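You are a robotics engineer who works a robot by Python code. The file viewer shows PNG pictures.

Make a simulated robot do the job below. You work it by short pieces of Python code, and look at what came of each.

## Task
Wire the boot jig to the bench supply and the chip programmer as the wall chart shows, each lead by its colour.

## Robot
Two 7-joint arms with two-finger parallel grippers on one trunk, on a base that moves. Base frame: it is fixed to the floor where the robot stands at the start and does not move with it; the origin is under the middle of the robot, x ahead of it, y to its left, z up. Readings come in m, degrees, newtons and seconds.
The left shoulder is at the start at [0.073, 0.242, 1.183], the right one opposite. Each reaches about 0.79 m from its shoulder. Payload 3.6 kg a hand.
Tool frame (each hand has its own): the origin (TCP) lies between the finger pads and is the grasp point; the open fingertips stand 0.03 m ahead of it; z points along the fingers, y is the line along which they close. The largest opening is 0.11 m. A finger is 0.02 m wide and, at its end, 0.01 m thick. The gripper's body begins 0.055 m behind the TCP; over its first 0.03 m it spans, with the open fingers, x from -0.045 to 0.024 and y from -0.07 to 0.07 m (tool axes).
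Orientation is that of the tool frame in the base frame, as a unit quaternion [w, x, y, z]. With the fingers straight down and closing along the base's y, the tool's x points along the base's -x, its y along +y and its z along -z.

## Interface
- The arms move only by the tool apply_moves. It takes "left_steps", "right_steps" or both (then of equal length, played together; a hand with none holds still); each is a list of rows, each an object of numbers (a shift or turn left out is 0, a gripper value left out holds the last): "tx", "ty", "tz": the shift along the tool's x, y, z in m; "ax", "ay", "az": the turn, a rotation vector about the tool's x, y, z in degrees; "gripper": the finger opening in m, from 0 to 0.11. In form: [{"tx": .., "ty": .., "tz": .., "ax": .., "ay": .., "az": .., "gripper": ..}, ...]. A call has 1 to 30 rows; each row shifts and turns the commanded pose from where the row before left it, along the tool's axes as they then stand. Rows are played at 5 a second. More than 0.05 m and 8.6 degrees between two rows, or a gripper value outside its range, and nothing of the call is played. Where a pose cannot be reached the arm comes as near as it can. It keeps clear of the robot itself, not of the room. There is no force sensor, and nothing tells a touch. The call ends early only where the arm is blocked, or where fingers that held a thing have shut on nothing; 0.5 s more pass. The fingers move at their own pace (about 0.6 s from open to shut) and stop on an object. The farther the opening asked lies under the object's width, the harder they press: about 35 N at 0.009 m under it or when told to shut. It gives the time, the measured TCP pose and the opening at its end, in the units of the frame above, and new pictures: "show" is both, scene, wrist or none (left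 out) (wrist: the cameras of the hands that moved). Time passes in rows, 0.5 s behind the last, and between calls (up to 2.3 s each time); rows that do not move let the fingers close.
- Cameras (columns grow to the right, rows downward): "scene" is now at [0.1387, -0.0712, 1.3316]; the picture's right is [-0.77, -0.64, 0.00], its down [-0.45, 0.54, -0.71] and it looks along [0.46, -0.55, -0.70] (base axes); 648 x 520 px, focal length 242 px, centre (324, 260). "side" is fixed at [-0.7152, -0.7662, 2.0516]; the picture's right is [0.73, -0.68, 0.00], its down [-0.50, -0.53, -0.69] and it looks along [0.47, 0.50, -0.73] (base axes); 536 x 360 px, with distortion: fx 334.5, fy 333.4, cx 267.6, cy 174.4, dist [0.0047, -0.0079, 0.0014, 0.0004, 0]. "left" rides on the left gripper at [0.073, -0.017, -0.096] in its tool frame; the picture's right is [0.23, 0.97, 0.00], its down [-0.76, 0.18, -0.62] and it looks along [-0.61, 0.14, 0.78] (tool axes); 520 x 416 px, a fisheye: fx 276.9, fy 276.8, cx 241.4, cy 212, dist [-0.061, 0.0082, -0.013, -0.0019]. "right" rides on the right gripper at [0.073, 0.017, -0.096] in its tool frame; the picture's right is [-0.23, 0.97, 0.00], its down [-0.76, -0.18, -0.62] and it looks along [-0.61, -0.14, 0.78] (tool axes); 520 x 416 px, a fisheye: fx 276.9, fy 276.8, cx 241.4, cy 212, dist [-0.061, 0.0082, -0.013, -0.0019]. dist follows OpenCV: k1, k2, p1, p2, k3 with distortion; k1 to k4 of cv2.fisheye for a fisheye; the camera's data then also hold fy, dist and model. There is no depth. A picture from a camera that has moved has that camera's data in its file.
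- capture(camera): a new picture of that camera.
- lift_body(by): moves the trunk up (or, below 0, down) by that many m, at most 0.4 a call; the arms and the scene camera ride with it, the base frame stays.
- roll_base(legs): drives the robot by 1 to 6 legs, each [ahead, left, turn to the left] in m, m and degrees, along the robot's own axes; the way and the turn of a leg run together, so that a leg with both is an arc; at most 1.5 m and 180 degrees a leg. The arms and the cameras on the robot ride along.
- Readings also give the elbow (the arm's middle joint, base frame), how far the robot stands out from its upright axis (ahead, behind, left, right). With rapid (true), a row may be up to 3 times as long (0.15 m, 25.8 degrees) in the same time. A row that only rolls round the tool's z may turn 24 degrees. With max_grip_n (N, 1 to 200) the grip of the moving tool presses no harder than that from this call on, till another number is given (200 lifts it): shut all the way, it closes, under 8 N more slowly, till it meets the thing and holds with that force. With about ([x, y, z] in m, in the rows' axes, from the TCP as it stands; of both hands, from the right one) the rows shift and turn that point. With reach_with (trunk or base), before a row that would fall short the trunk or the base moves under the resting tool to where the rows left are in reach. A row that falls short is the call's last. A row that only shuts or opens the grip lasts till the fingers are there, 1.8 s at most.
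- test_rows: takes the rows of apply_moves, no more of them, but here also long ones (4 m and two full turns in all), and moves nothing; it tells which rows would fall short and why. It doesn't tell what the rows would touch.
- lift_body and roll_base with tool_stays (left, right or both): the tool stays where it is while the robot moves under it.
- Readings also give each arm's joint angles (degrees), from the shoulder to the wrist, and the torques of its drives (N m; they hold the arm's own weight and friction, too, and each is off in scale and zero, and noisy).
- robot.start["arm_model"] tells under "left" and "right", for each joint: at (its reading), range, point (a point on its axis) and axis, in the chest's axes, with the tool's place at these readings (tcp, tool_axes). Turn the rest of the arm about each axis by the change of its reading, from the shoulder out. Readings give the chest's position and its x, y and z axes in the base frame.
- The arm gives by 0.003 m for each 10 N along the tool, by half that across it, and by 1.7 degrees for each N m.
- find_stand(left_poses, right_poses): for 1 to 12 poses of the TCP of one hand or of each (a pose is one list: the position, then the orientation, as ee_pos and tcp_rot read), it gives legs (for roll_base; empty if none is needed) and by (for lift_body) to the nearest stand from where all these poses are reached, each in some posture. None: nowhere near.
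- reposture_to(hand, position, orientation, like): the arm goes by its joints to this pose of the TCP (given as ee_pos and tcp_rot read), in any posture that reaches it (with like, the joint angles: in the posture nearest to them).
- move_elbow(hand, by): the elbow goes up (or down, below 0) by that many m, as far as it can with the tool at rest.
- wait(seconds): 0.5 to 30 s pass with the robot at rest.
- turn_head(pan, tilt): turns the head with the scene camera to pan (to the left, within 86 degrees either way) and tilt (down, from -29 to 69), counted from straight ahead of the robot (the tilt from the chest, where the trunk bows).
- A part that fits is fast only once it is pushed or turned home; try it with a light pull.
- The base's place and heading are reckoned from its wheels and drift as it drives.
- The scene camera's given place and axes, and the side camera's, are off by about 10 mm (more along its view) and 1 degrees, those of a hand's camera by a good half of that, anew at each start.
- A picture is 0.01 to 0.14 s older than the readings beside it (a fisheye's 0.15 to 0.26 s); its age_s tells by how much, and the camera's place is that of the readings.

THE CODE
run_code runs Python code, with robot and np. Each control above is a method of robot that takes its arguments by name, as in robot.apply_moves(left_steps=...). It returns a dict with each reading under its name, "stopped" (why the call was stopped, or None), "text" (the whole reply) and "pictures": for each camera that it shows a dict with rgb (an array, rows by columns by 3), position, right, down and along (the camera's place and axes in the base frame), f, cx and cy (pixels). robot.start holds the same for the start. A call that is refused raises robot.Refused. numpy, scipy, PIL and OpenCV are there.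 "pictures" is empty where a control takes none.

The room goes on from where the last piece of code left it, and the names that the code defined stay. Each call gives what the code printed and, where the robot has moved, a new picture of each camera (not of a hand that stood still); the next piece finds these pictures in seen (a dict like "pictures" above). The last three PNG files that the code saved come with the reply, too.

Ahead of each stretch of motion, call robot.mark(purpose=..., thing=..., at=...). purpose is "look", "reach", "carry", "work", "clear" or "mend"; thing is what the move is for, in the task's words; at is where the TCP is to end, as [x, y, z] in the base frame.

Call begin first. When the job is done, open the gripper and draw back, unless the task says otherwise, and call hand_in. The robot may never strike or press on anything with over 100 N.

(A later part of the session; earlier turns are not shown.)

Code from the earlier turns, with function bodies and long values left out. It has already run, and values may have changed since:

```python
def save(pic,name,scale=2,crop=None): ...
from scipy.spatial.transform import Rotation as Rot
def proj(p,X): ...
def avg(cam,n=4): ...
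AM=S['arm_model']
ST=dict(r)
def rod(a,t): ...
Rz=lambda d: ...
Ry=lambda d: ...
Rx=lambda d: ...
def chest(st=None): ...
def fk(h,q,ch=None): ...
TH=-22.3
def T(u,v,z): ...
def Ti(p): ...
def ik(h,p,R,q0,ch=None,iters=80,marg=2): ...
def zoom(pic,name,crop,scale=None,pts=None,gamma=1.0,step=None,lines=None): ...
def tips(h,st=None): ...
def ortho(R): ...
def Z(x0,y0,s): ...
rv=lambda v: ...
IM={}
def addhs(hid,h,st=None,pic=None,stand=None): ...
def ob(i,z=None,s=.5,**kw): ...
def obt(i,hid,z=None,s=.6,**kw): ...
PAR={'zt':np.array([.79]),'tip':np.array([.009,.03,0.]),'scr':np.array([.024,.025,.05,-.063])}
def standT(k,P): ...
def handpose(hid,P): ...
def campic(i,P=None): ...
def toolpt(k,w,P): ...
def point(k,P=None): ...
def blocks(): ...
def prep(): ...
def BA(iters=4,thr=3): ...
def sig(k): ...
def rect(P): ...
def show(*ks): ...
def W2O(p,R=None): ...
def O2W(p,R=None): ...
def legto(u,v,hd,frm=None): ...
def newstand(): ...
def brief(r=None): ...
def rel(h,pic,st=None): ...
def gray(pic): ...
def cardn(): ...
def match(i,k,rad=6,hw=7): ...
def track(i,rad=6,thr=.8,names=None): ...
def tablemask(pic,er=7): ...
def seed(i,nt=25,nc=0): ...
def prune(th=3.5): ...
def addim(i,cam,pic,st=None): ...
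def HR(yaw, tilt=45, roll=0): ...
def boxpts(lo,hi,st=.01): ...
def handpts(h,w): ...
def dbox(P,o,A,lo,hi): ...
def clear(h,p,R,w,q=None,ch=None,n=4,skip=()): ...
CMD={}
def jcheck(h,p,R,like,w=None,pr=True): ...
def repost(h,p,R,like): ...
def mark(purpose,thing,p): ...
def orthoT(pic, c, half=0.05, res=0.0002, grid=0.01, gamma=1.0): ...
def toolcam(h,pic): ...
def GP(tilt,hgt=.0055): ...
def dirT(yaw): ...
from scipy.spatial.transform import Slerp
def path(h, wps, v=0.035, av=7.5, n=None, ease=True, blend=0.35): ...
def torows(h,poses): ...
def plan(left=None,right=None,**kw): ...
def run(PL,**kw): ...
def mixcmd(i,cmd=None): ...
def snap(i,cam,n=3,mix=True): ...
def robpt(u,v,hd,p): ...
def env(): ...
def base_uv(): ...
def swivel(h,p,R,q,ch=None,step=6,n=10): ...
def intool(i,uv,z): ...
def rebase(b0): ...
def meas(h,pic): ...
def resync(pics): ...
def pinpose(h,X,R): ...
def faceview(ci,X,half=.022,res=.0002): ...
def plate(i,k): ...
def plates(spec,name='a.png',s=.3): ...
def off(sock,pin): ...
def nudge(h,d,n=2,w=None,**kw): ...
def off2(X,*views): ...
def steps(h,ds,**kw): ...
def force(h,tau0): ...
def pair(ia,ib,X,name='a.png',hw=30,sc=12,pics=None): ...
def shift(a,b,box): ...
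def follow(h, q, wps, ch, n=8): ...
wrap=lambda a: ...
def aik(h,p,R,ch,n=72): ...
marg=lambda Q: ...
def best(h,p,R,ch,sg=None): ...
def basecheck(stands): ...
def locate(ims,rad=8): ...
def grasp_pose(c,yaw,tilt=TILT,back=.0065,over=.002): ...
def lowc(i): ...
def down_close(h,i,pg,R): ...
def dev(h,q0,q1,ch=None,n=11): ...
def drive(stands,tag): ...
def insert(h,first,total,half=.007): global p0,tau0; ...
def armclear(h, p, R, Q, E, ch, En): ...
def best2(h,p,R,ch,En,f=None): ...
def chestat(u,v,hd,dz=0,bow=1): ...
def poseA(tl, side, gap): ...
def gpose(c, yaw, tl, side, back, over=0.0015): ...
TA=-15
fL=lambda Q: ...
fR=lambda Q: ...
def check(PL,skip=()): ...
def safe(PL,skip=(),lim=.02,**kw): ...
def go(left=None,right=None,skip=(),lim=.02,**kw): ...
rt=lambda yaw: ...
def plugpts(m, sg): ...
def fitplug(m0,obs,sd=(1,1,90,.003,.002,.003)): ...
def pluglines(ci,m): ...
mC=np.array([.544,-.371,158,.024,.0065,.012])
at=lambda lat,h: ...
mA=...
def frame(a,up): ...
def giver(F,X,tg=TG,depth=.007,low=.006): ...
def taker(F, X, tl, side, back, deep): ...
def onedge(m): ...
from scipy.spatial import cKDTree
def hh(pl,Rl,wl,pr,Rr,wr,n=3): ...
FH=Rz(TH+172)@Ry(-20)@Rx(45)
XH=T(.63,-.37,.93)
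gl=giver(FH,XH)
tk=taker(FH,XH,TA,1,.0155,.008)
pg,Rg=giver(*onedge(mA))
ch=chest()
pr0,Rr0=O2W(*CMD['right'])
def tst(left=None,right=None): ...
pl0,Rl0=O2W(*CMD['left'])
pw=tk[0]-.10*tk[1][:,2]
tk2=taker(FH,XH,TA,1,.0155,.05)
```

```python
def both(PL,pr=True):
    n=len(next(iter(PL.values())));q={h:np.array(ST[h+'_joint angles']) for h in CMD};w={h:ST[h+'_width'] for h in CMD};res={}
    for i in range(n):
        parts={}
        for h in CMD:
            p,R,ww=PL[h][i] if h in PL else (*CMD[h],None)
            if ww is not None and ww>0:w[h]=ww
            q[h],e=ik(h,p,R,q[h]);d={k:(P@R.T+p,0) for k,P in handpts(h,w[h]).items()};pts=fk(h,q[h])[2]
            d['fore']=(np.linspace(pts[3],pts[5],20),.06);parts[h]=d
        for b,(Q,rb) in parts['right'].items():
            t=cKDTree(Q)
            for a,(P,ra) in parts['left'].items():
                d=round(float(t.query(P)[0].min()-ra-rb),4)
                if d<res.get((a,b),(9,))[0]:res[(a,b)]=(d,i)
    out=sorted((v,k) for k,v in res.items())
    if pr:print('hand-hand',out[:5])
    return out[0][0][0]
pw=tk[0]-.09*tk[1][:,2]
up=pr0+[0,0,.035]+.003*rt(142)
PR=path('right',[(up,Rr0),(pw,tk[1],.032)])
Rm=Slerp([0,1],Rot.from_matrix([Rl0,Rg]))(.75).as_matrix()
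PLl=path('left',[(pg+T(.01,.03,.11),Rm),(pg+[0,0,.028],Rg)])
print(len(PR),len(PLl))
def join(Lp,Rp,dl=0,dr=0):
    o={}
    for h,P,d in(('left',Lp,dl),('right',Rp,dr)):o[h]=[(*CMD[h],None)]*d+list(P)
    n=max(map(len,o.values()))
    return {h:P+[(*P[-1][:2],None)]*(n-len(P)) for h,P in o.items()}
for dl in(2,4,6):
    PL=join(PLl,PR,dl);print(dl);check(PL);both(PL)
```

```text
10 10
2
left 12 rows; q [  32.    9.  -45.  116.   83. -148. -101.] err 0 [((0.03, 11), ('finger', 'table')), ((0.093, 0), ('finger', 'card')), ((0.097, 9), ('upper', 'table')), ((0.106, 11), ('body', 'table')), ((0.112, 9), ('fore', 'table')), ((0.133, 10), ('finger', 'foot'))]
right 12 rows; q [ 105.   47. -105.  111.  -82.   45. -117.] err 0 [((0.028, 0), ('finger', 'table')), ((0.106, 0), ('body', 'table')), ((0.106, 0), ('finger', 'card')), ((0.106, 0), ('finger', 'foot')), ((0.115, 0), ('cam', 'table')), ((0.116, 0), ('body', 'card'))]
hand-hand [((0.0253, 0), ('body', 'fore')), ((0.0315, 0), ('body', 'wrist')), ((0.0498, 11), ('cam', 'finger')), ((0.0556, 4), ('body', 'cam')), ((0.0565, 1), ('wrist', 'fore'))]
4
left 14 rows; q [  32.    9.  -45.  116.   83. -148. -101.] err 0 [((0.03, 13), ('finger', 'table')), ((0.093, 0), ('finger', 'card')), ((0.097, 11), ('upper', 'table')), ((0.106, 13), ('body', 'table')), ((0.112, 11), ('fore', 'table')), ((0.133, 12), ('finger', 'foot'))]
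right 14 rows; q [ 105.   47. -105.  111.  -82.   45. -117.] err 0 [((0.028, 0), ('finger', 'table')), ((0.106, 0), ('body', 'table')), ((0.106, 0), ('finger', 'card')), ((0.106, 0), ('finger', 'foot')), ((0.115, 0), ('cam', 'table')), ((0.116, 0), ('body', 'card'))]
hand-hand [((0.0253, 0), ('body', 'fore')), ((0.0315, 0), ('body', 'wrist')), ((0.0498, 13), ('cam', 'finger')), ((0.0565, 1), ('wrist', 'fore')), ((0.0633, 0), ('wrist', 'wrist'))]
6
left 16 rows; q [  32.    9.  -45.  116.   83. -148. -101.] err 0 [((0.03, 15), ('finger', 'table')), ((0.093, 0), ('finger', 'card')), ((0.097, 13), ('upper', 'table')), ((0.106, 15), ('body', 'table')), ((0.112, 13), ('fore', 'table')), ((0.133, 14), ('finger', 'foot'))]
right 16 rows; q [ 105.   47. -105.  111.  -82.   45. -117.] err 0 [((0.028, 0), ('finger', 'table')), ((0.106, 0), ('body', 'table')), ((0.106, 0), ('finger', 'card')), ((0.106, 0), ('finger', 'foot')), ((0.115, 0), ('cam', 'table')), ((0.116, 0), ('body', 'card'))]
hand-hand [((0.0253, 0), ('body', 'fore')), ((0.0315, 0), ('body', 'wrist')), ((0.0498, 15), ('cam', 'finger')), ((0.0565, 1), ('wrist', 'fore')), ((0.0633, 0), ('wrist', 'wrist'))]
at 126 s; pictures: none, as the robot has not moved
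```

```python
up=pr0+[0,0,.025]+.003*rt(142)
PR=path('right',[(up,Rr0),(pw,tk[1],.032)])
PL=join(PLl,PR,3);assert both(PL)>.02
mark('reach','blue lead, large plug',pg)
safe(PL)
snap('L43','left');snap('R43','right');snap('P43','scene')
zoom(IM['L43']['pic'],'a.png',(120,90,380,320),4,lines=pluglines(campic('L43'),mA)+pluglines(campic('L43'),mC),gamma=.8)
save(orthoT(campic('L43'),(.565,-.34,PAR['zt'][0]+.0156),half=.06,res=.00015),'b.png',1)
```

```text
hand-hand [((0.0243, 0), ('body', 'fore')), ((0.0306, 0), ('body', 'wrist')), ((0.0498, 12), ('cam', 'finger')), ((0.0591, 0), ('wrist', 'fore')), ((0.0622, 0), ('wrist', 'wrist'))]
left 13 rows; q [  32.    9.  -45.  116.   83. -148. -101.] err 0 [((0.03, 12), ('finger', 'table')), ((0.093, 0), ('finger', 'card')), ((0.097, 10), ('upper', 'table')), ((0.106, 12), ('body', 'table')), ((0.112, 10), ('fore', 'table')), ((0.133, 11), ('finger', 'foot'))]
right 13 rows; q [ 105.   47. -106.  111.  -81.   44. -117.] err 0 [((0.029, 0), ('finger', 'table')), ((0.106, 0), ('finger', 'card')), ((0.106, 0), ('finger', 'foot')), ((0.107, 0), ('body', 'table')), ((0.116, 0), ('body', 'card')), ((0.116, 0), ('cam', 'table'))]
t 129.6 base [0.0069, -0.4015, -20.8] chest [0.0584, -0.4156, 1.1859] out [0.525, 0.311, 0.377, 0.521]
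left [0.3909, -0.4984, 0.8601] uvz [ 0.5499 -0.3225  0.8601] w 0.0275 q [41.3, 16.9, -55.6, 116.4, 85.4, -135.9, -98.2] tau [10.73, -1.27, 4.51, 5.05, -0.06, 0.11, 0.18] elb [ 0.4  -0.06  0.94]
right [0.4277, -0.6513, 1.0069] uvz [ 0.6411 -0.4506  1.0069] w 0.0318 q [104.7, 47.1, -104.9, 110.1, -82.2, 45.5, -116.7] tau [10.62, -0.53, 8.76, -0.57, 0.15, -0.62, 0.0] elb [ 0.47 -0.82  1.2 ]
left err uvz mm [-2.1  0.2  0.2] deg [ 0.01 -0.08 -0.16]
right err uvz mm [ 1.  -0.3  1.5] deg [ 0.36 -0.15  0.1 ]
at 130 s; pictures: scene, right, left, side, a.png, b.png
```

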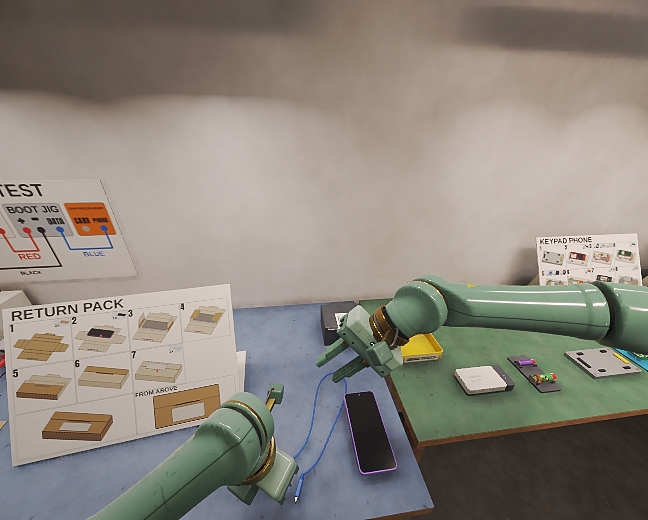

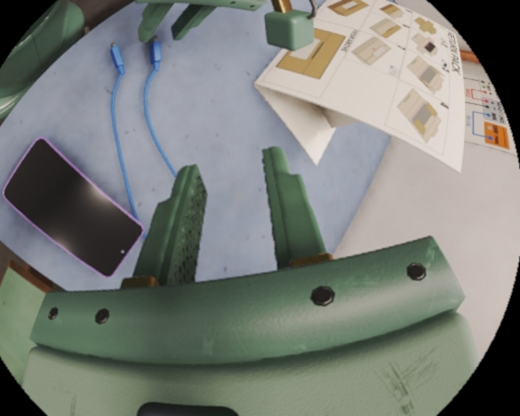

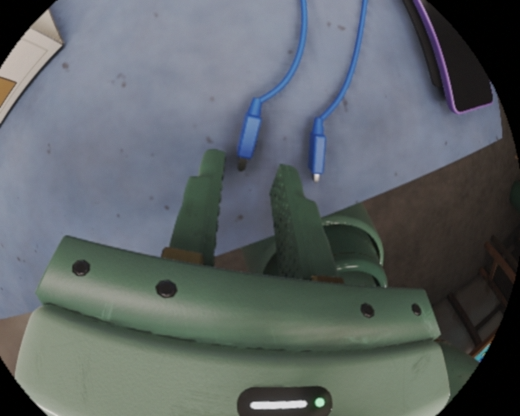

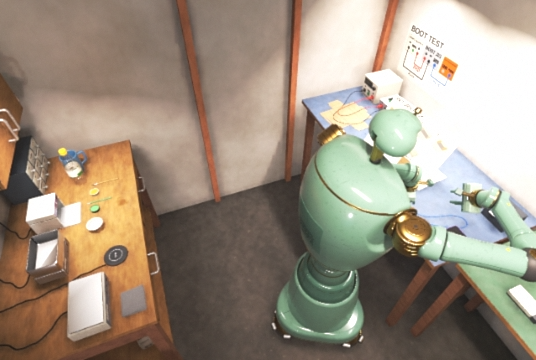

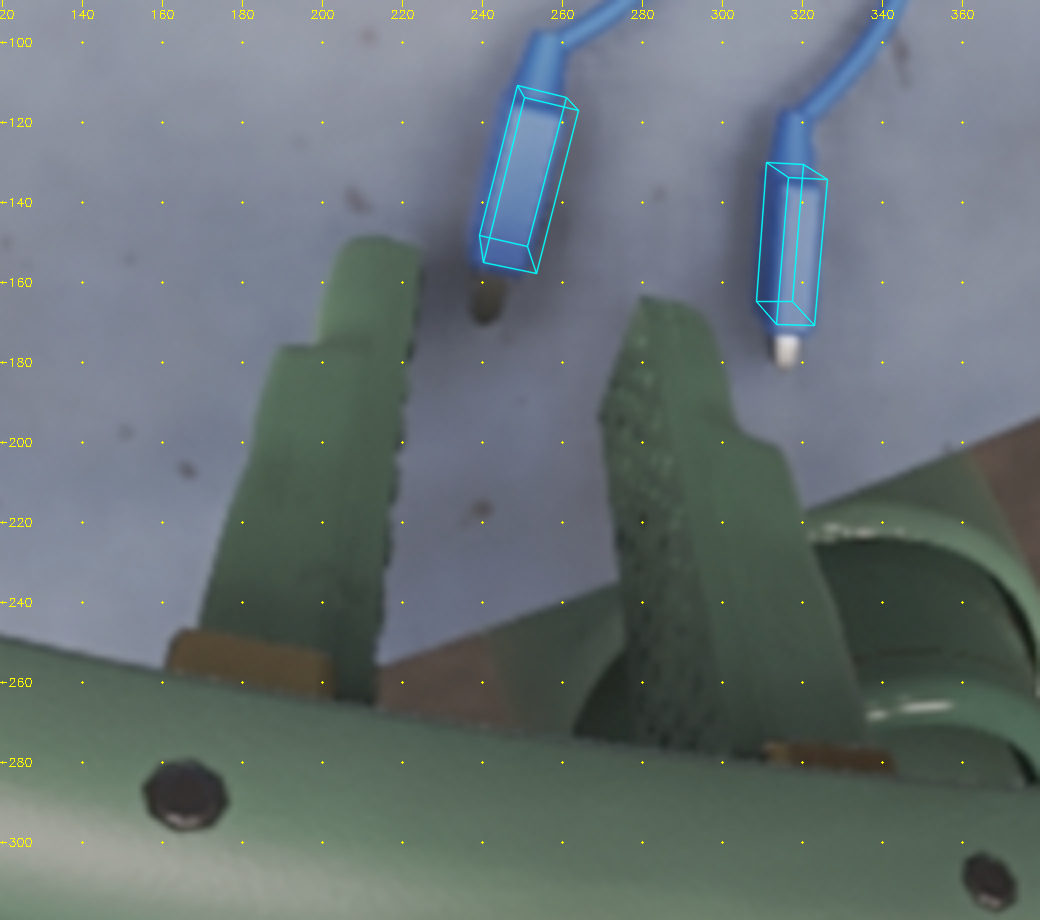

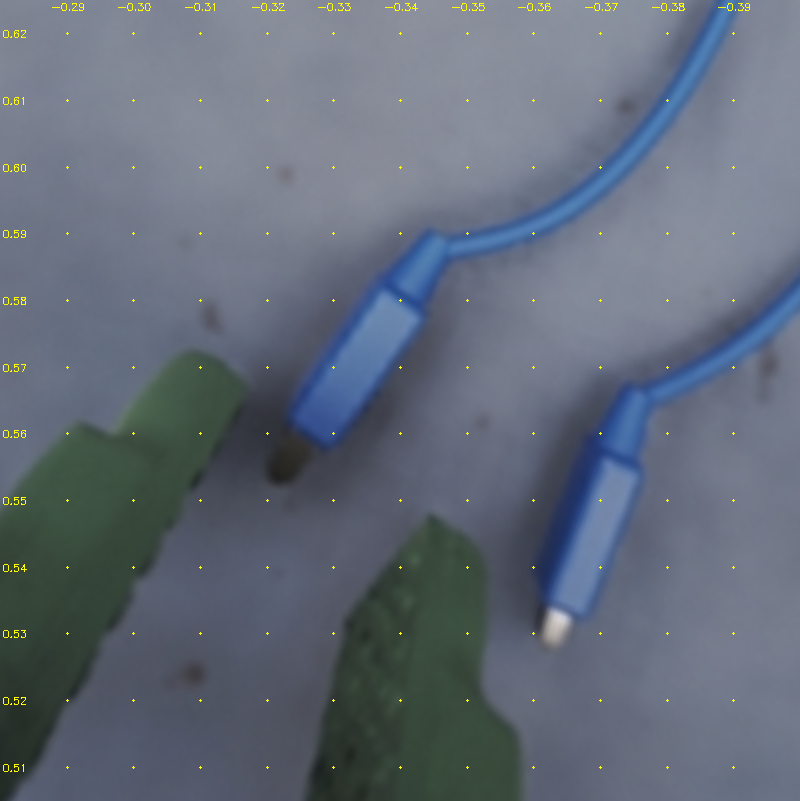

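```python
mA=np.array([.570,-.3334,143.9,.0251,.0079,.0156])
pg,Rg=giver(*onedge(mA),depth=.0075,low=.0056)
mark('reach','blue lead, large plug',pg)
down_close('left','L43',pg,Rg)
snap('L44','left');snap('R44','right')
print(lowc('L44'))
zoom(IM['L44']['pic'],'a.png',(180,90,300,230),7,lines=pluglines(campic('L44'),mA),gamma=.8)
zoom(IM['R44']['pic'],'b.png',(100,0,210,100),9,lines=pluglines(campic('R44'),mA),gamma=.8)
```

```text
left 6 rows; q [  38.   17.  -55.  113.   77. -129. -107.] err 0 [((0.002, 3), ('finger', 'table')), ((0.078, 3), ('body', 'table')), ((0.098, 0), ('upper', 'table')), ((0.113, 0), ('fore', 'table')), ((0.128, 2), ('finger', 'card')), ((0.128, 2), ('finger', 'foot'))]
t 131.5 base [0.0069, -0.4015, -20.8] chest [0.0584, -0.4156, 1.1859] out [0.525, 0.311, 0.379, 0.521]
left [0.3923, -0.4965, 0.833] uvz [ 0.5505 -0.3202  0.833 ] w 0.0078 q [38.0, 17.3, -55.5, 113.7, 77.5, -129.1, -106.0] tau [10.77, -1.68, 3.97, 5.67, 0.08, 0.07, 0.26] elb [ 0.39 -0.06  0.93]
right [0.4277, -0.6515, 1.0081] uvz [ 0.6412 -0.4508  1.0081] w 0.0318 q [104.8, 47.1, -104.9, 110.2, -82.2, 45.5, -116.6] tau [10.81, -0.9, 8.76, -0.67, 0.15, -0.63, -0.01] elb [ 0.47 -0.82  1.2 ]
left err uvz mm [-3.3  0.7  0.8] deg [ 0.02 -0.18 -0.31]
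0.0017797948874023195
at 132 s; pictures: scene, left, side, a.png, b.png
```

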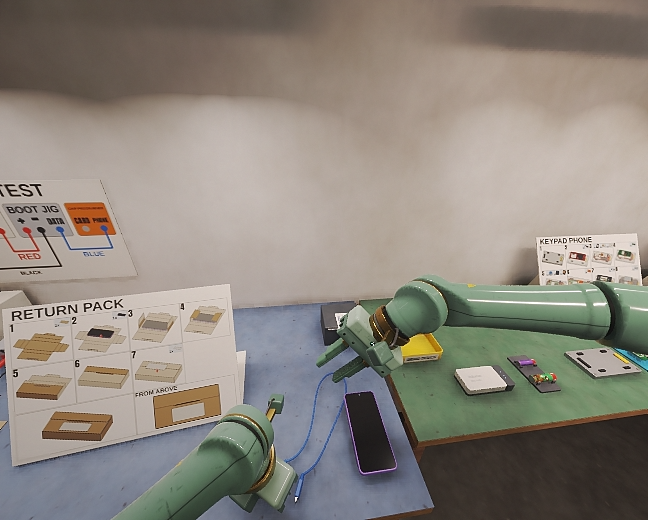

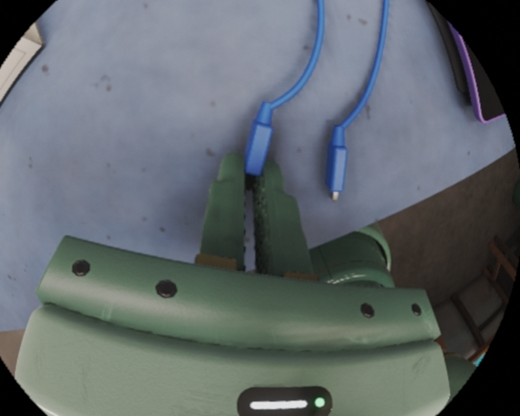

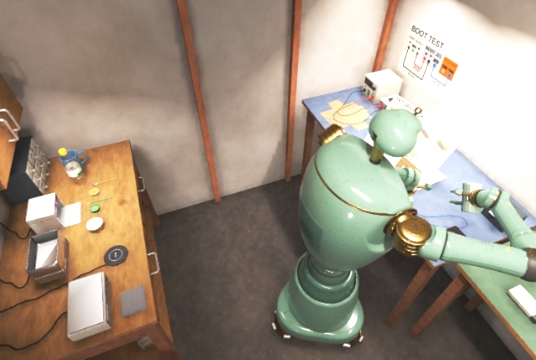

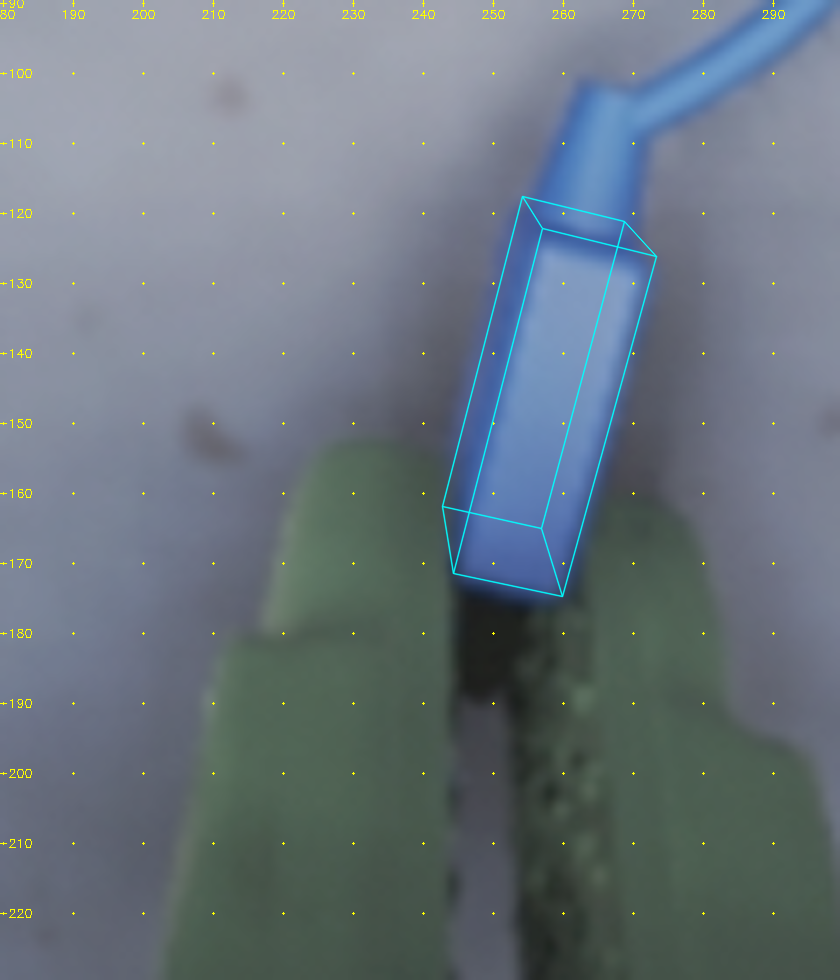

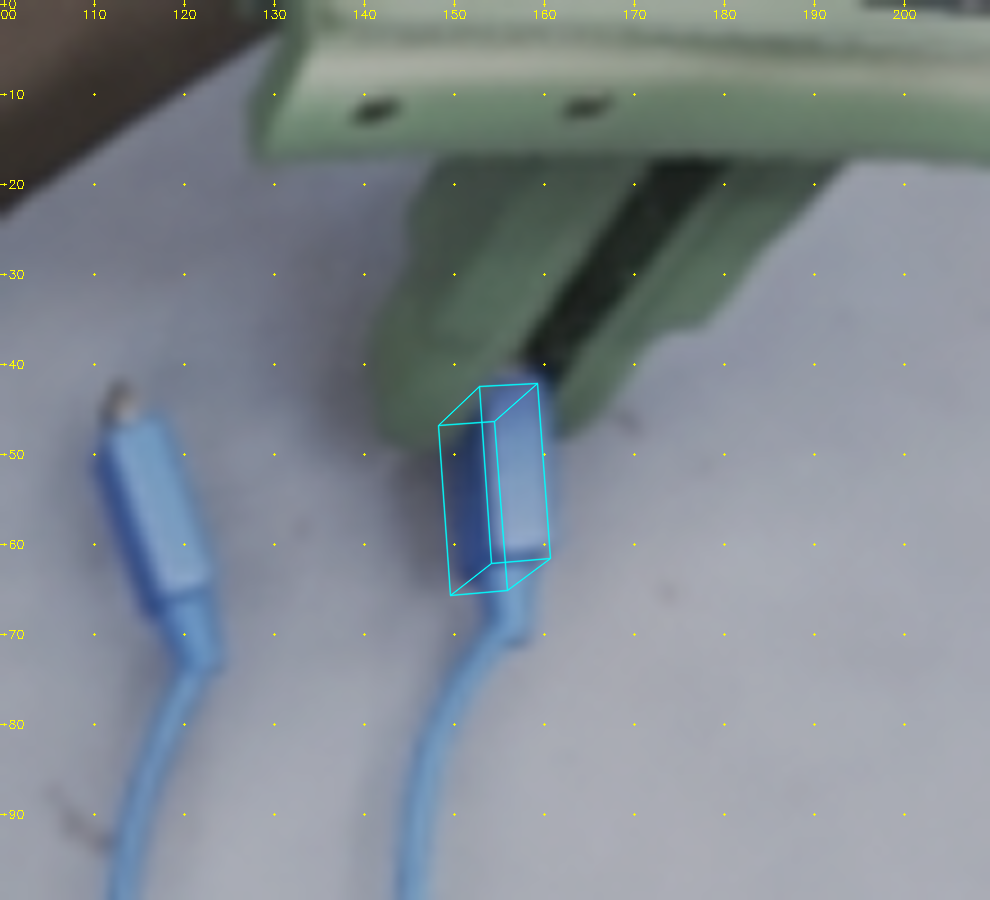

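```python
p5,R5=handpose('L44',PAR);F_,X_=onedge(mA);X_=X_+.0006*dirT(mA[2])
HELD={'left':(R5.T@F_,R5.T@(X_-p5))};print(HELD)
def holdpose(h,F,X):
    R=F@HELD[h][0].T;return X-R@HELD[h][1],R
def heldW(h,i):
    p,R=handpose(i,PAR);return R@HELD[h][0],p+R@HELD[h][1]
DIM={'A':(.025,.008,.0156,.010,.0045,.012),'C':(.024,.0065,.012,.007,.0025,.0083)}
def boxl(F,X,x0,x1,t,w):
    L=[[(x1,t/2,z),(x1,-t/2,z),(x0,-t/2,z),(x0,t/2,z),(x1,t/2,z)] for z in(-w/2,w/2)]+[[(a,b,-w/2),(a,b,w/2)] for a in(x0,x1) for b in(-t/2,t/2)]
    return [np.array(l)@F.T+X for l in L]
def wire(ci,F,X,k):
    d=DIM[k];return [proj(ci,l) for l in boxl(F,X,-d[0],0,d[1],d[2])+boxl(F,X,0,d[3],d[4],d[5])]
gl=holdpose('left',FH,XH);pl0,Rl0=O2W(*CMD['left'])
PLl=path('left',[(pl0+T(.005,-.002,.03),Rl0),gl],v=.025,av=7)
PR=path('right',[(tk[0]-.028*tk[1][:,2],tk[1])],v=.02)
PL=join(PLl,PR,0,len(PLl)-len(PR)+1);assert both(PL)>.008
mark('carry','blue lead, large plug, to the right hand',gl[0])
safe(PL)
snap('L45','left');snap('R45','right');snap('P45','scene')
F_,X_=heldW('left','L45')
zoom(IM['L45']['pic'],'a.png',(170,60,350,230),5,lines=wire(campic('L45'),F_,X_,'A'),gamma=.8)
zoom(IM['R45']['pic'],'b.png',(140,60,320,230),5,lines=wire(campic('R45'),F_,X_,'A'),gamma=.8)
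```

```text
{'left': (array([[-0.9788, -0.0028,  0.2047],
       [-0.0028,  1.    ,  0.0005],
       [-0.2048, -0.0001, -0.9788]]), array([0.0039, 0.0002, 0.0268]))}
hand-hand [((0.0077, 11), ('finger', 'finger')), ((0.0383, 7), ('body', 'finger')), ((0.0436, 11), ('body', 'body')), ((0.0469, 1), ('cam', 'finger')), ((0.0638, 11), ('body', 'cam'))]
Traceback (most recent call last):
  File "code102", line 17, in <module>
    PL=join(PLl,PR,0,len(PLl)-len(PR)+1);assert both(PL)>.008
                                                ^^^^^^^^^^^^^
AssertionError
at 132 s; pictures: none, as the robot has not moved
```

```python
PR=path('right',[(tk[0]-.035*tk[1][:,2],tk[1])],v=.02)
PL=join(PLl,PR,0,len(PLl)-len(PR)+1);assert both(PL)>.008
mark('carry','blue lead, large plug, to the right hand',gl[0])
safe(PL)
snap('L45','left');snap('R45','right');snap('P45','scene')
F_,X_=heldW('left','L45')
zoom(IM['L45']['pic'],'a.png',(170,60,350,230),5,lines=wire(campic('L45'),F_,X_,'A'),gamma=.8)
zoom(IM['R45']['pic'],'b.png',(140,60,320,230),5,lines=wire(campic('R45'),F_,X_,'A'),gamma=.8)
```

```text
hand-hand [((0.0093, 11), ('finger', 'finger')), ((0.043, 7), ('body', 'finger')), ((0.0469, 1), ('cam', 'finger')), ((0.0496, 11), ('body', 'body')), ((0.0699, 11), ('body', 'cam'))]
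left 12 rows; q [  48.   12.  -33.   94.  112. -118.  -84.] err 0 [((0.014, 0), ('finger', 'table')), ((0.049, 10), ('cam', 'card')), ((0.09, 0), ('body', 'table')), ((0.098, 0), ('upper', 'table')), ((0.107, 9), ('body', 'card')), ((0.113, 0), ('fore', 'table'))]
right 12 rows; q [ 100.   40. -107.  106.  -86.   39. -111.] err 0 [((0.126, 11), ('finger', 'table')), ((0.161, 11), ('body', 'table')), ((0.17, 11), ('finger', 'card')), ((0.205, 11), ('finger', 'foot')), ((0.218, 11), ('body', 'card')), ((0.219, 11), ('wrist', 'table'))]
t 134.3 base [0.0068, -0.4015, -20.8] chest [0.0574, -0.4151, 1.1859] out [0.586, 0.311, 0.364, 0.489]
left [0.4521, -0.5542, 0.9507] uvz [ 0.6275 -0.3514  0.9507] w 0.0078 q [48.5, 12.6, -33.2, 94.8, 112.5, -117.8, -83.6] tau [13.4, -1.24, 4.46, 5.28, 0.44, 0.58, 0.17] elb [ 0.44 -0.07  0.96]
right [0.4473, -0.619, 0.9639] uvz [ 0.6473 -0.4133  0.9639] w 0.0318 q [99.9, 39.7, -106.3, 106.0, -86.7, 39.6, -110.8] tau [11.58, -0.3, 8.48, 0.24, 0.02, -0.79, 0.02] elb [ 0.49 -0.78  1.18]
left err uvz mm [-2.4  0.3  0.8] deg [ 0.45 -0.03 -0.37]
right err uvz mm [ 1.4 -0.1 -1.4] deg [ 0.36 -0.15  0.1 ]
at 134 s; pictures: scene, right, left, side, a.png, b.png
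```

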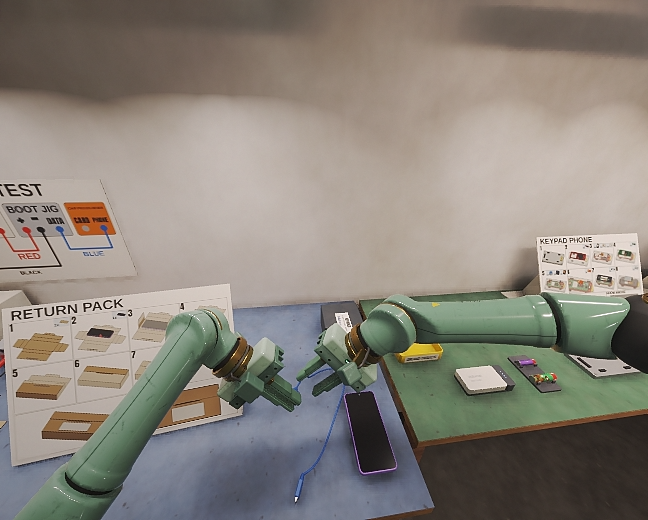

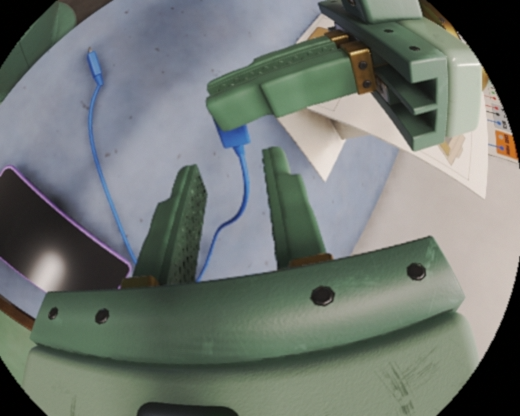

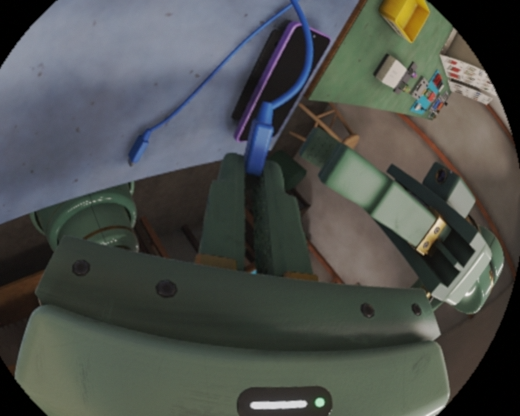

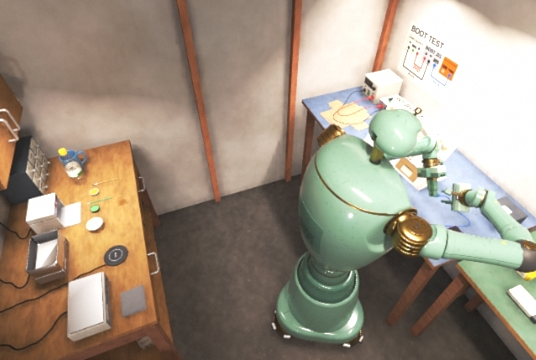

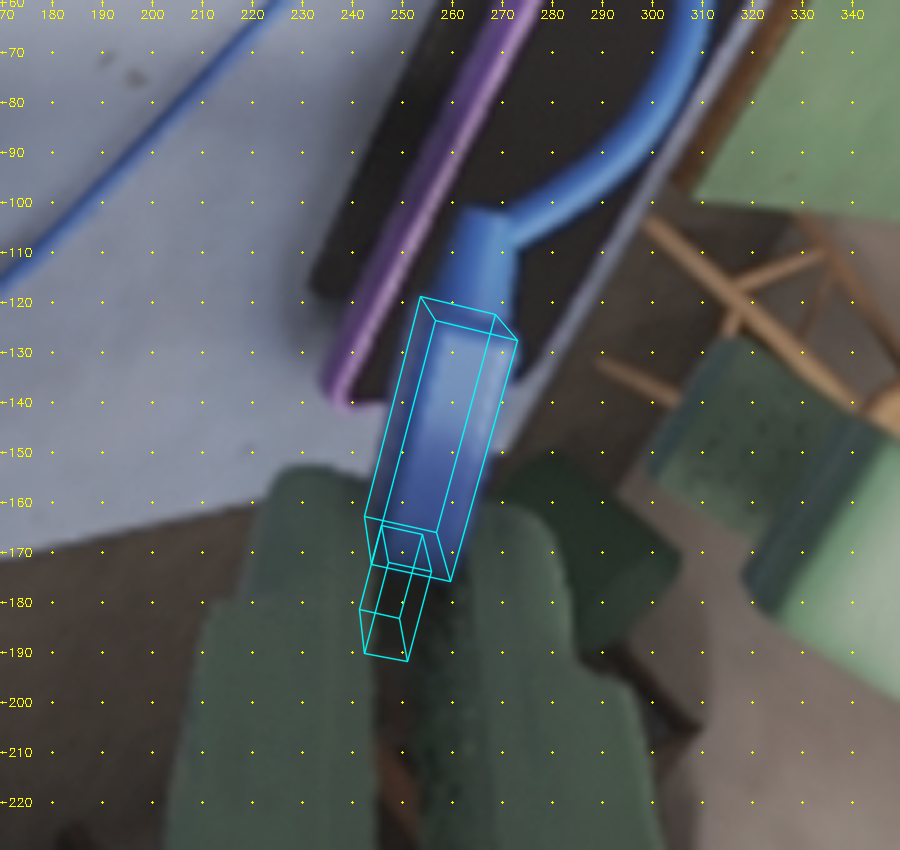

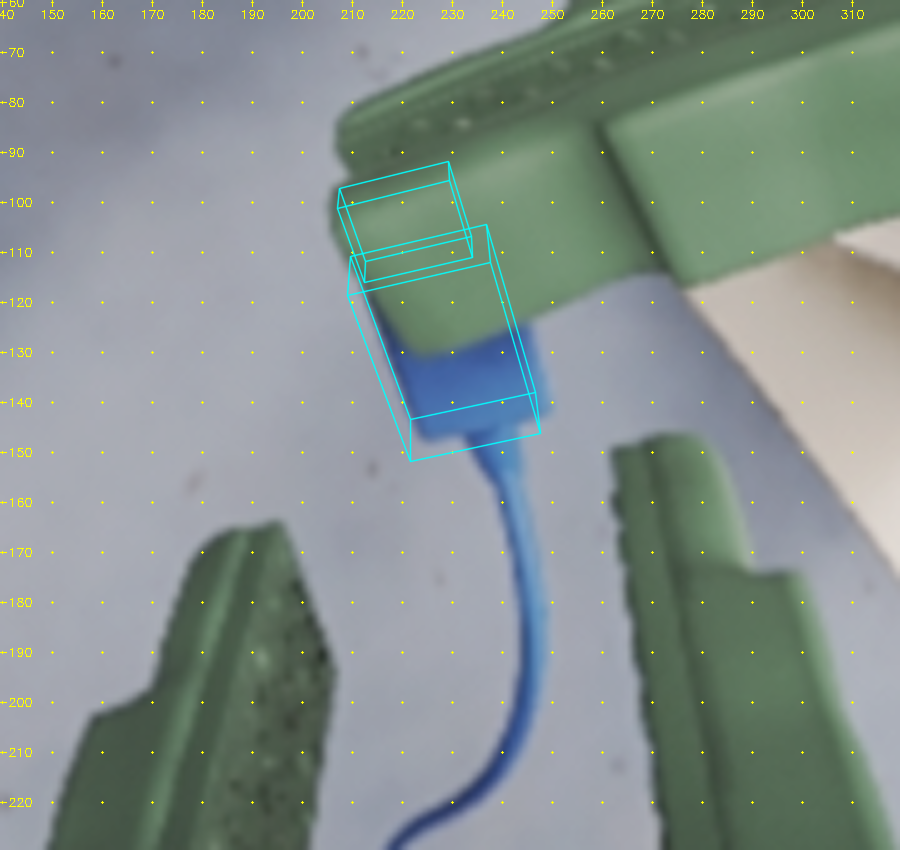

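```python
def fingl(p,R,w):
    L=[]
    for s in(1,-1):
        for y in(w/2,w/2+.01):L.append(np.array([[.01,s*y,0],[.01,s*y,.03],[-.01,s*y,.03],[-.01,s*y,0]])@R.T+p)
    return L
zoom(IM['L45']['pic'],'a.png',(230,100,350,210),8,lines=[proj(campic('L45'),l) for l in fingl(*handpose('R45',PAR),ST['right_width'])],gamma=.65)
zoom(IM['R45']['pic'],'b.png',(160,70,300,210),7,lines=[proj(campic('R45'),l) for l in fingl(*handpose('L45',PAR),ST['left_width'])+fingl(*handpose('R45',PAR),ST['right_width'])],gamma=.8)
zoom(IM['P45']['pic'],'c.png',(270,355,340,425),13,lines=[proj(campic('P45'),l) for l in fingl(*handpose('L45',PAR),ST['left_width'])+fingl(*handpose('R45',PAR),ST['right_width'])],gamma=.8)
```

```text
at 134 s; pictures: a.png, b.png, c.png
```

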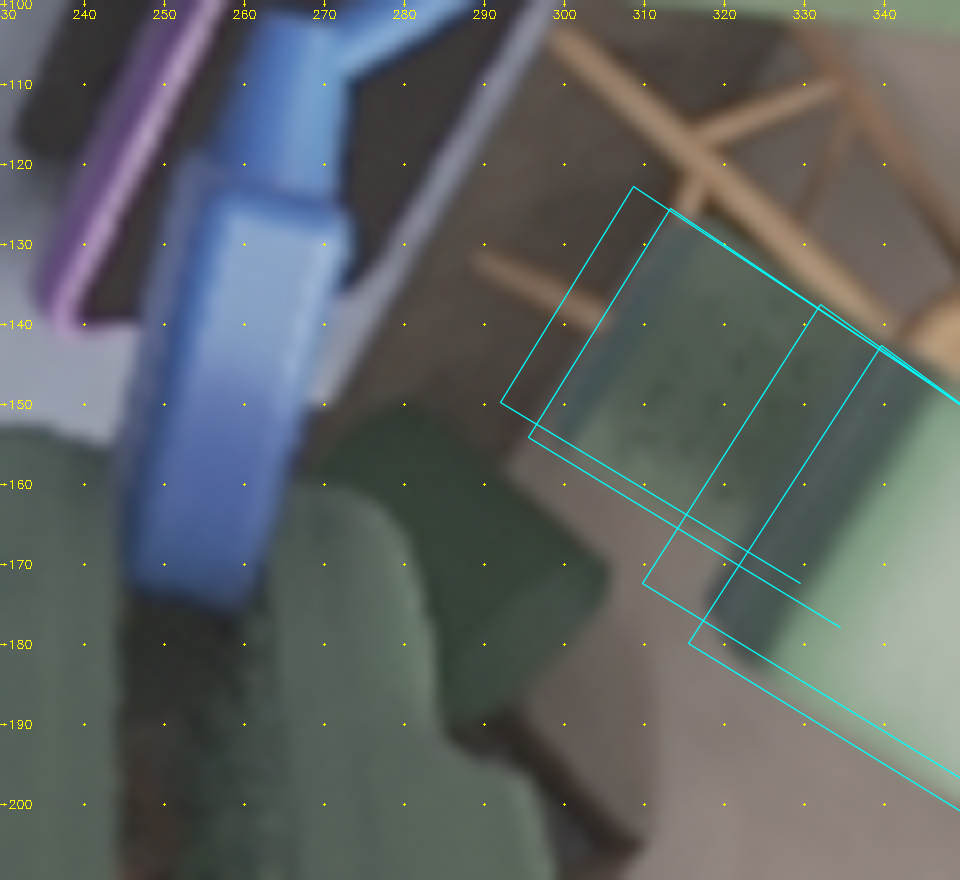

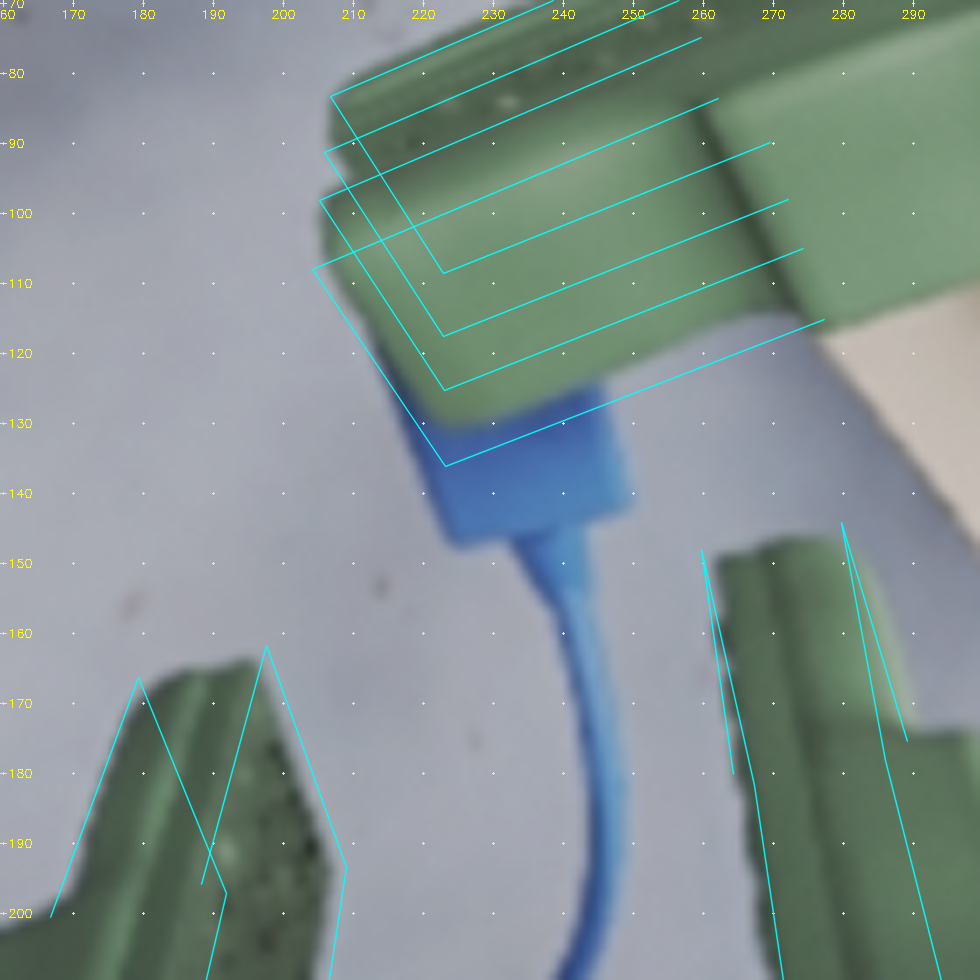

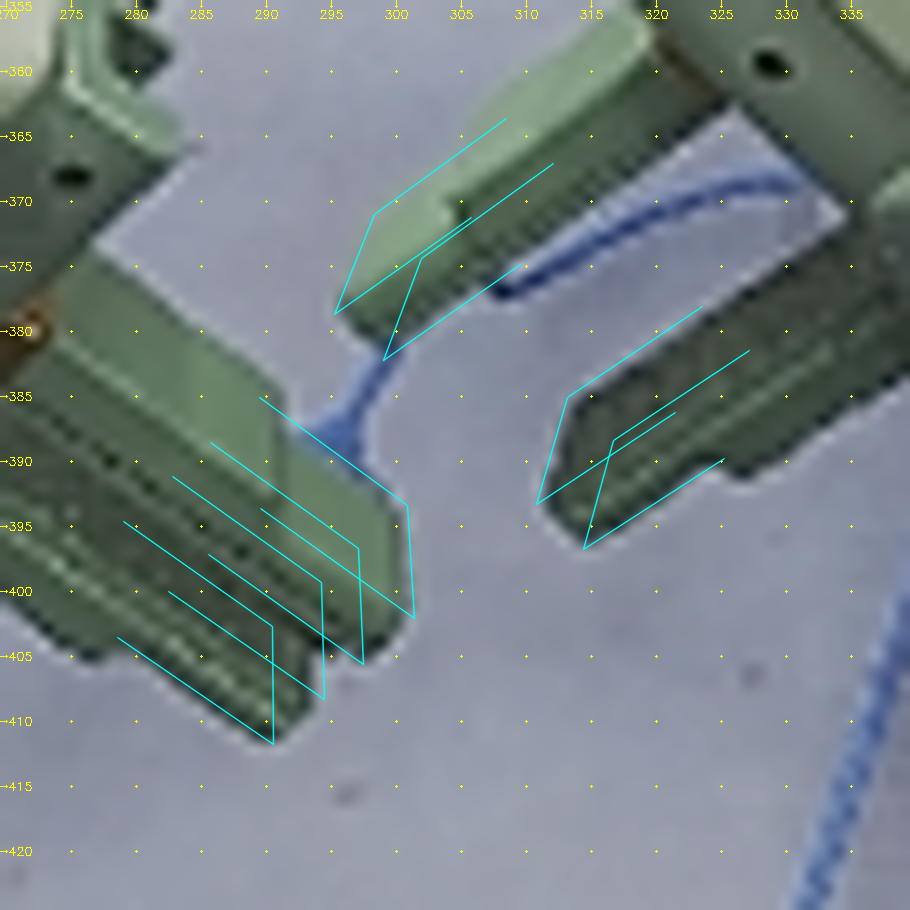

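```python
F_,X_=heldW('left','L45')
d=off2(X_+F_@[-.022,.008,0],('R45',(2.2,-3.7),np.zeros(2)),('L45',(-4.5,-2.2),np.zeros(2)));print('in plug frame',F_.T@d*1000)
tk=taker(F_,X_+d,TA,1,.015,.008)
p5,R5=handpose('R45',PAR);pc,Rc=O2W(*CMD['right']);print('move in tool',R5.T@(tk[0]-p5),np.degrees(Rot.from_matrix(R5.T@tk[1]).as_rotvec()))
PL=plan(right=[(pc+tk[0]-p5,Rc@R5.T@tk[1])],v=.012);both(PL)
mark('reach','blue lead, large plug, from the left hand',tk[0])
safe(PL)
snap('L46','left');snap('R46','right')
F_,X_=heldW('left','L46')
zoom(IM['L46']['pic'],'a.png',(200,80,330,200),7,gamma=.7)
zoom(IM['R46']['pic'],'b.png',(160,100,310,230),7,lines=wire(campic('R46'),F_,X_+d,'A'),gamma=.8)
```

```text
socket - pin uvz mm [ 0.52  3.   -1.24] res px [ 0.13  0.56 -0.41  0.3 ] sd(.4px) [0.18 0.21 0.2 ]
in plug frame [ 0.5637 -3.1054  0.9244]
move in tool [0.0051 0.0014 0.0366] [-0.4439  0.2888  0.0809]
hand-hand [((0.002, 4), ('finger', 'finger')), ((0.0213, 4), ('body', 'body')), ((0.0427, 4), ('body', 'cam')), ((0.049, 4), ('finger', 'body')), ((0.0492, 4), ('body', 'finger'))]
right 5 rows; q [  97.   35. -107.  103.  -89.   35. -107.] err 0 [((0.101, 4), ('finger', 'table')), ((0.135, 4), ('body', 'table')), ((0.14, 4), ('finger', 'card')), ((0.169, 4), ('finger', 'foot')), ((0.188, 4), ('body', 'card')), ((0.193, 4), ('wrist', 'table'))]
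t 135.7 base [0.0069, -0.4015, -20.8] chest [0.0576, -0.4152, 1.1858] out [0.587, 0.311, 0.363, 0.468]
left [0.453, -0.5536, 0.9495] uvz [ 0.6281 -0.3505  0.9495] w 0.0078 q [48.3, 12.5, -32.9, 94.6, 112.6, -117.6, -84.2] tau [14.05, -1.52, 4.27, 5.87, 0.57, 0.66, 0.17] elb [ 0.44 -0.07  0.96]
right [0.4549, -0.594, 0.94] uvz [ 0.645  -0.3873  0.94  ] w 0.0318 q [97.1, 35.2, -107.3, 103.8, -90.3, 35.7, -105.8] tau [11.62, -0.09, 8.62, 0.52, -0.02, -0.81, 0.03] elb [ 0.5  -0.76  1.17]
right err uvz mm [-0.4 -1.2 -0.2] deg [ 0.3  -0.06 -0.06]
at 136 s; pictures: scene, right, side, a.png, b.png
```

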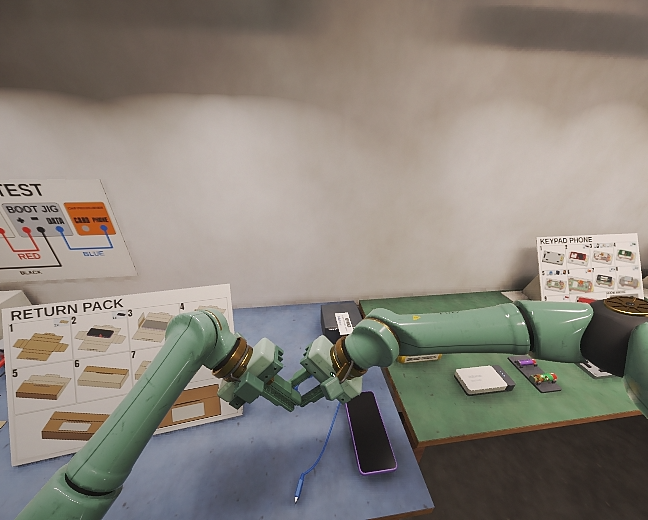

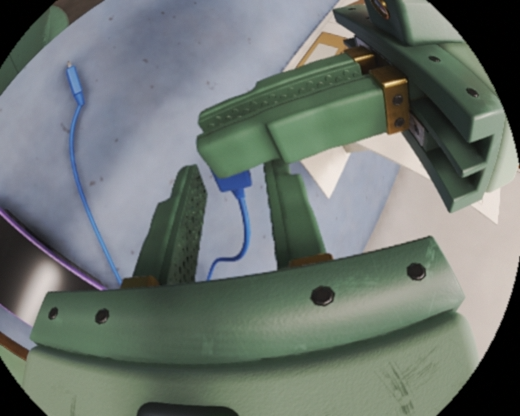

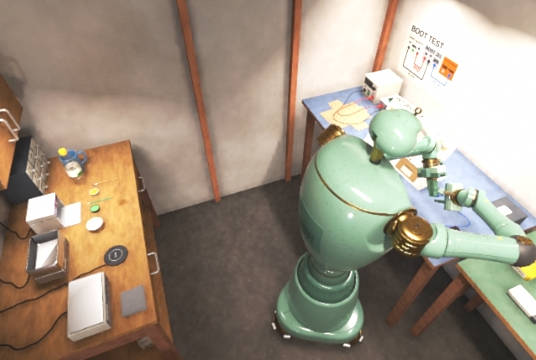

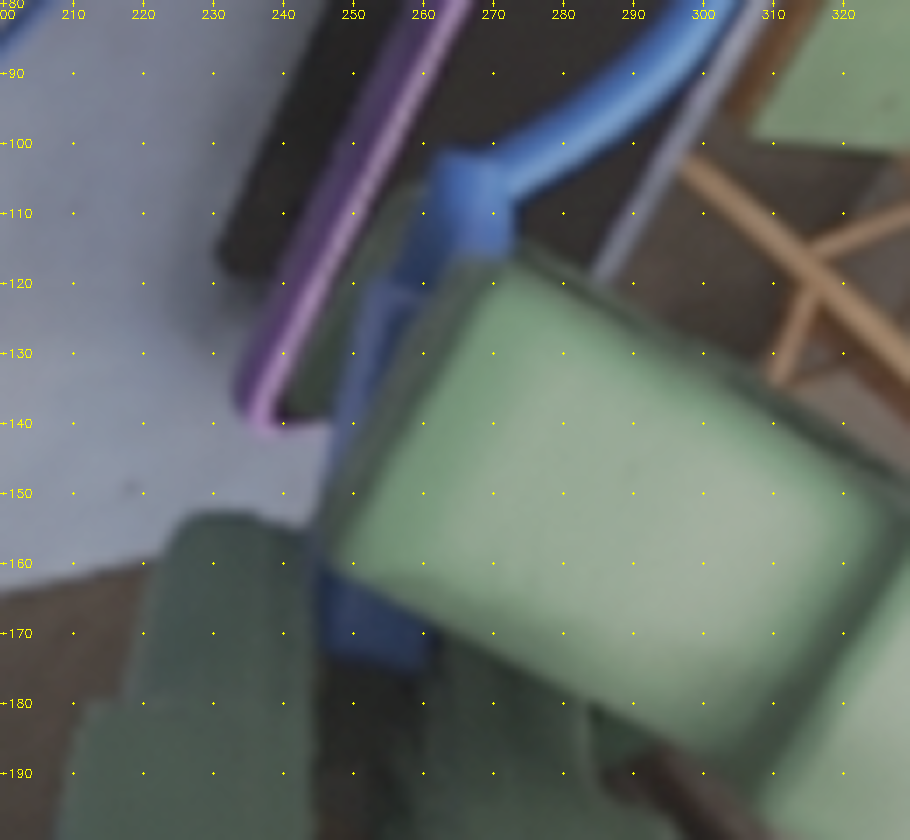

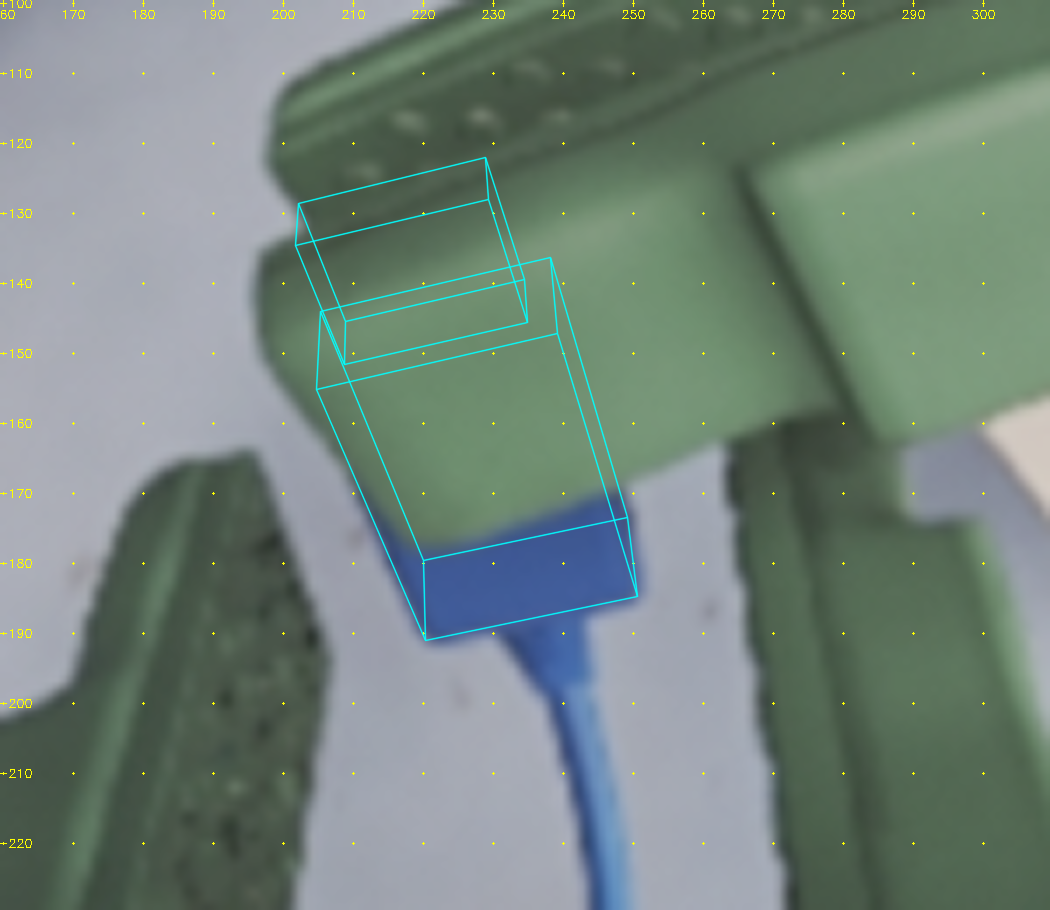

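```python
pL,RL=handpose('L46',PAR);pR,RR=handpose('R46',PAR)
print('plug in right tool',RR.T@(X_+d-pR),'want',tk[1].T@(heldW('left','L45')[1]+d-tk[0]))
for wl in(.0078,.016,.022):print(wl,hh(pL+d,RL,wl,pR,RR,.0156,1))
mark('reach','blue lead, large plug, from the left hand',pR)
steps('right',[(0,0,0,0.0)])
snap('L47','left');snap('R47','right')
F_,X_=heldW('left','L47')
zoom(IM['L47']['pic'],'a.png',(200,80,330,200),7,gamma=.7)
zoom(IM['R47']['pic'],'b.png',(160,100,310,230),7,lines=wire(campic('R47'),F_,X_+d,'A'),gamma=.8)
save(np.hstack([orthoT(campic(i),(.55,-.37,PAR['zt'][0]+.006),half=.04,res=.00016) for i in('L47','R47')]+[orthoT(campic('P45'),(.55,-.37,PAR['zt'][0]+.006),half=.04,res=.00016)]),'c.png',1)
```

```text
plug in right tool [ 0.0198 -0.      0.0204] want [ 0.0224 -0.      0.0184]
0.0078 [(0.0024, 'finger', 'finger')]
0.016 [(0.0009, 'finger', 'finger')]
0.022 [(0.0015, 'finger', 'finger')]
t 136.3 base [0.0069, -0.4015, -20.8] chest [0.0575, -0.4152, 1.1858] out [0.587, 0.311, 0.363, 0.468]
left [0.4529, -0.5538, 0.9493] uvz [ 0.6281 -0.3508  0.9493] w 0.0078 q [48.3, 12.4, -32.9, 94.5, 112.6, -117.6, -84.3] tau [14.61, -1.4, 4.63, 5.3, 0.5, 0.5, 0.15] elb [ 0.44 -0.07  0.96]
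right [0.4555, -0.5929, 0.941] uvz [ 0.6451 -0.3861  0.941 ] w 0.016 q [97.1, 35.1, -107.2, 103.7, -90.2, 35.8, -106.1] tau [11.13, 0.06, 8.33, -0.03, 0.07, -0.56, -0.02] elb [ 0.5  -0.76  1.17]
right err uvz mm [-0.2  0.   0.8] deg [ 0.3  -0.06 -0.06]
at 136 s; pictures: scene, right, side, a.png, b.png, c.png
```

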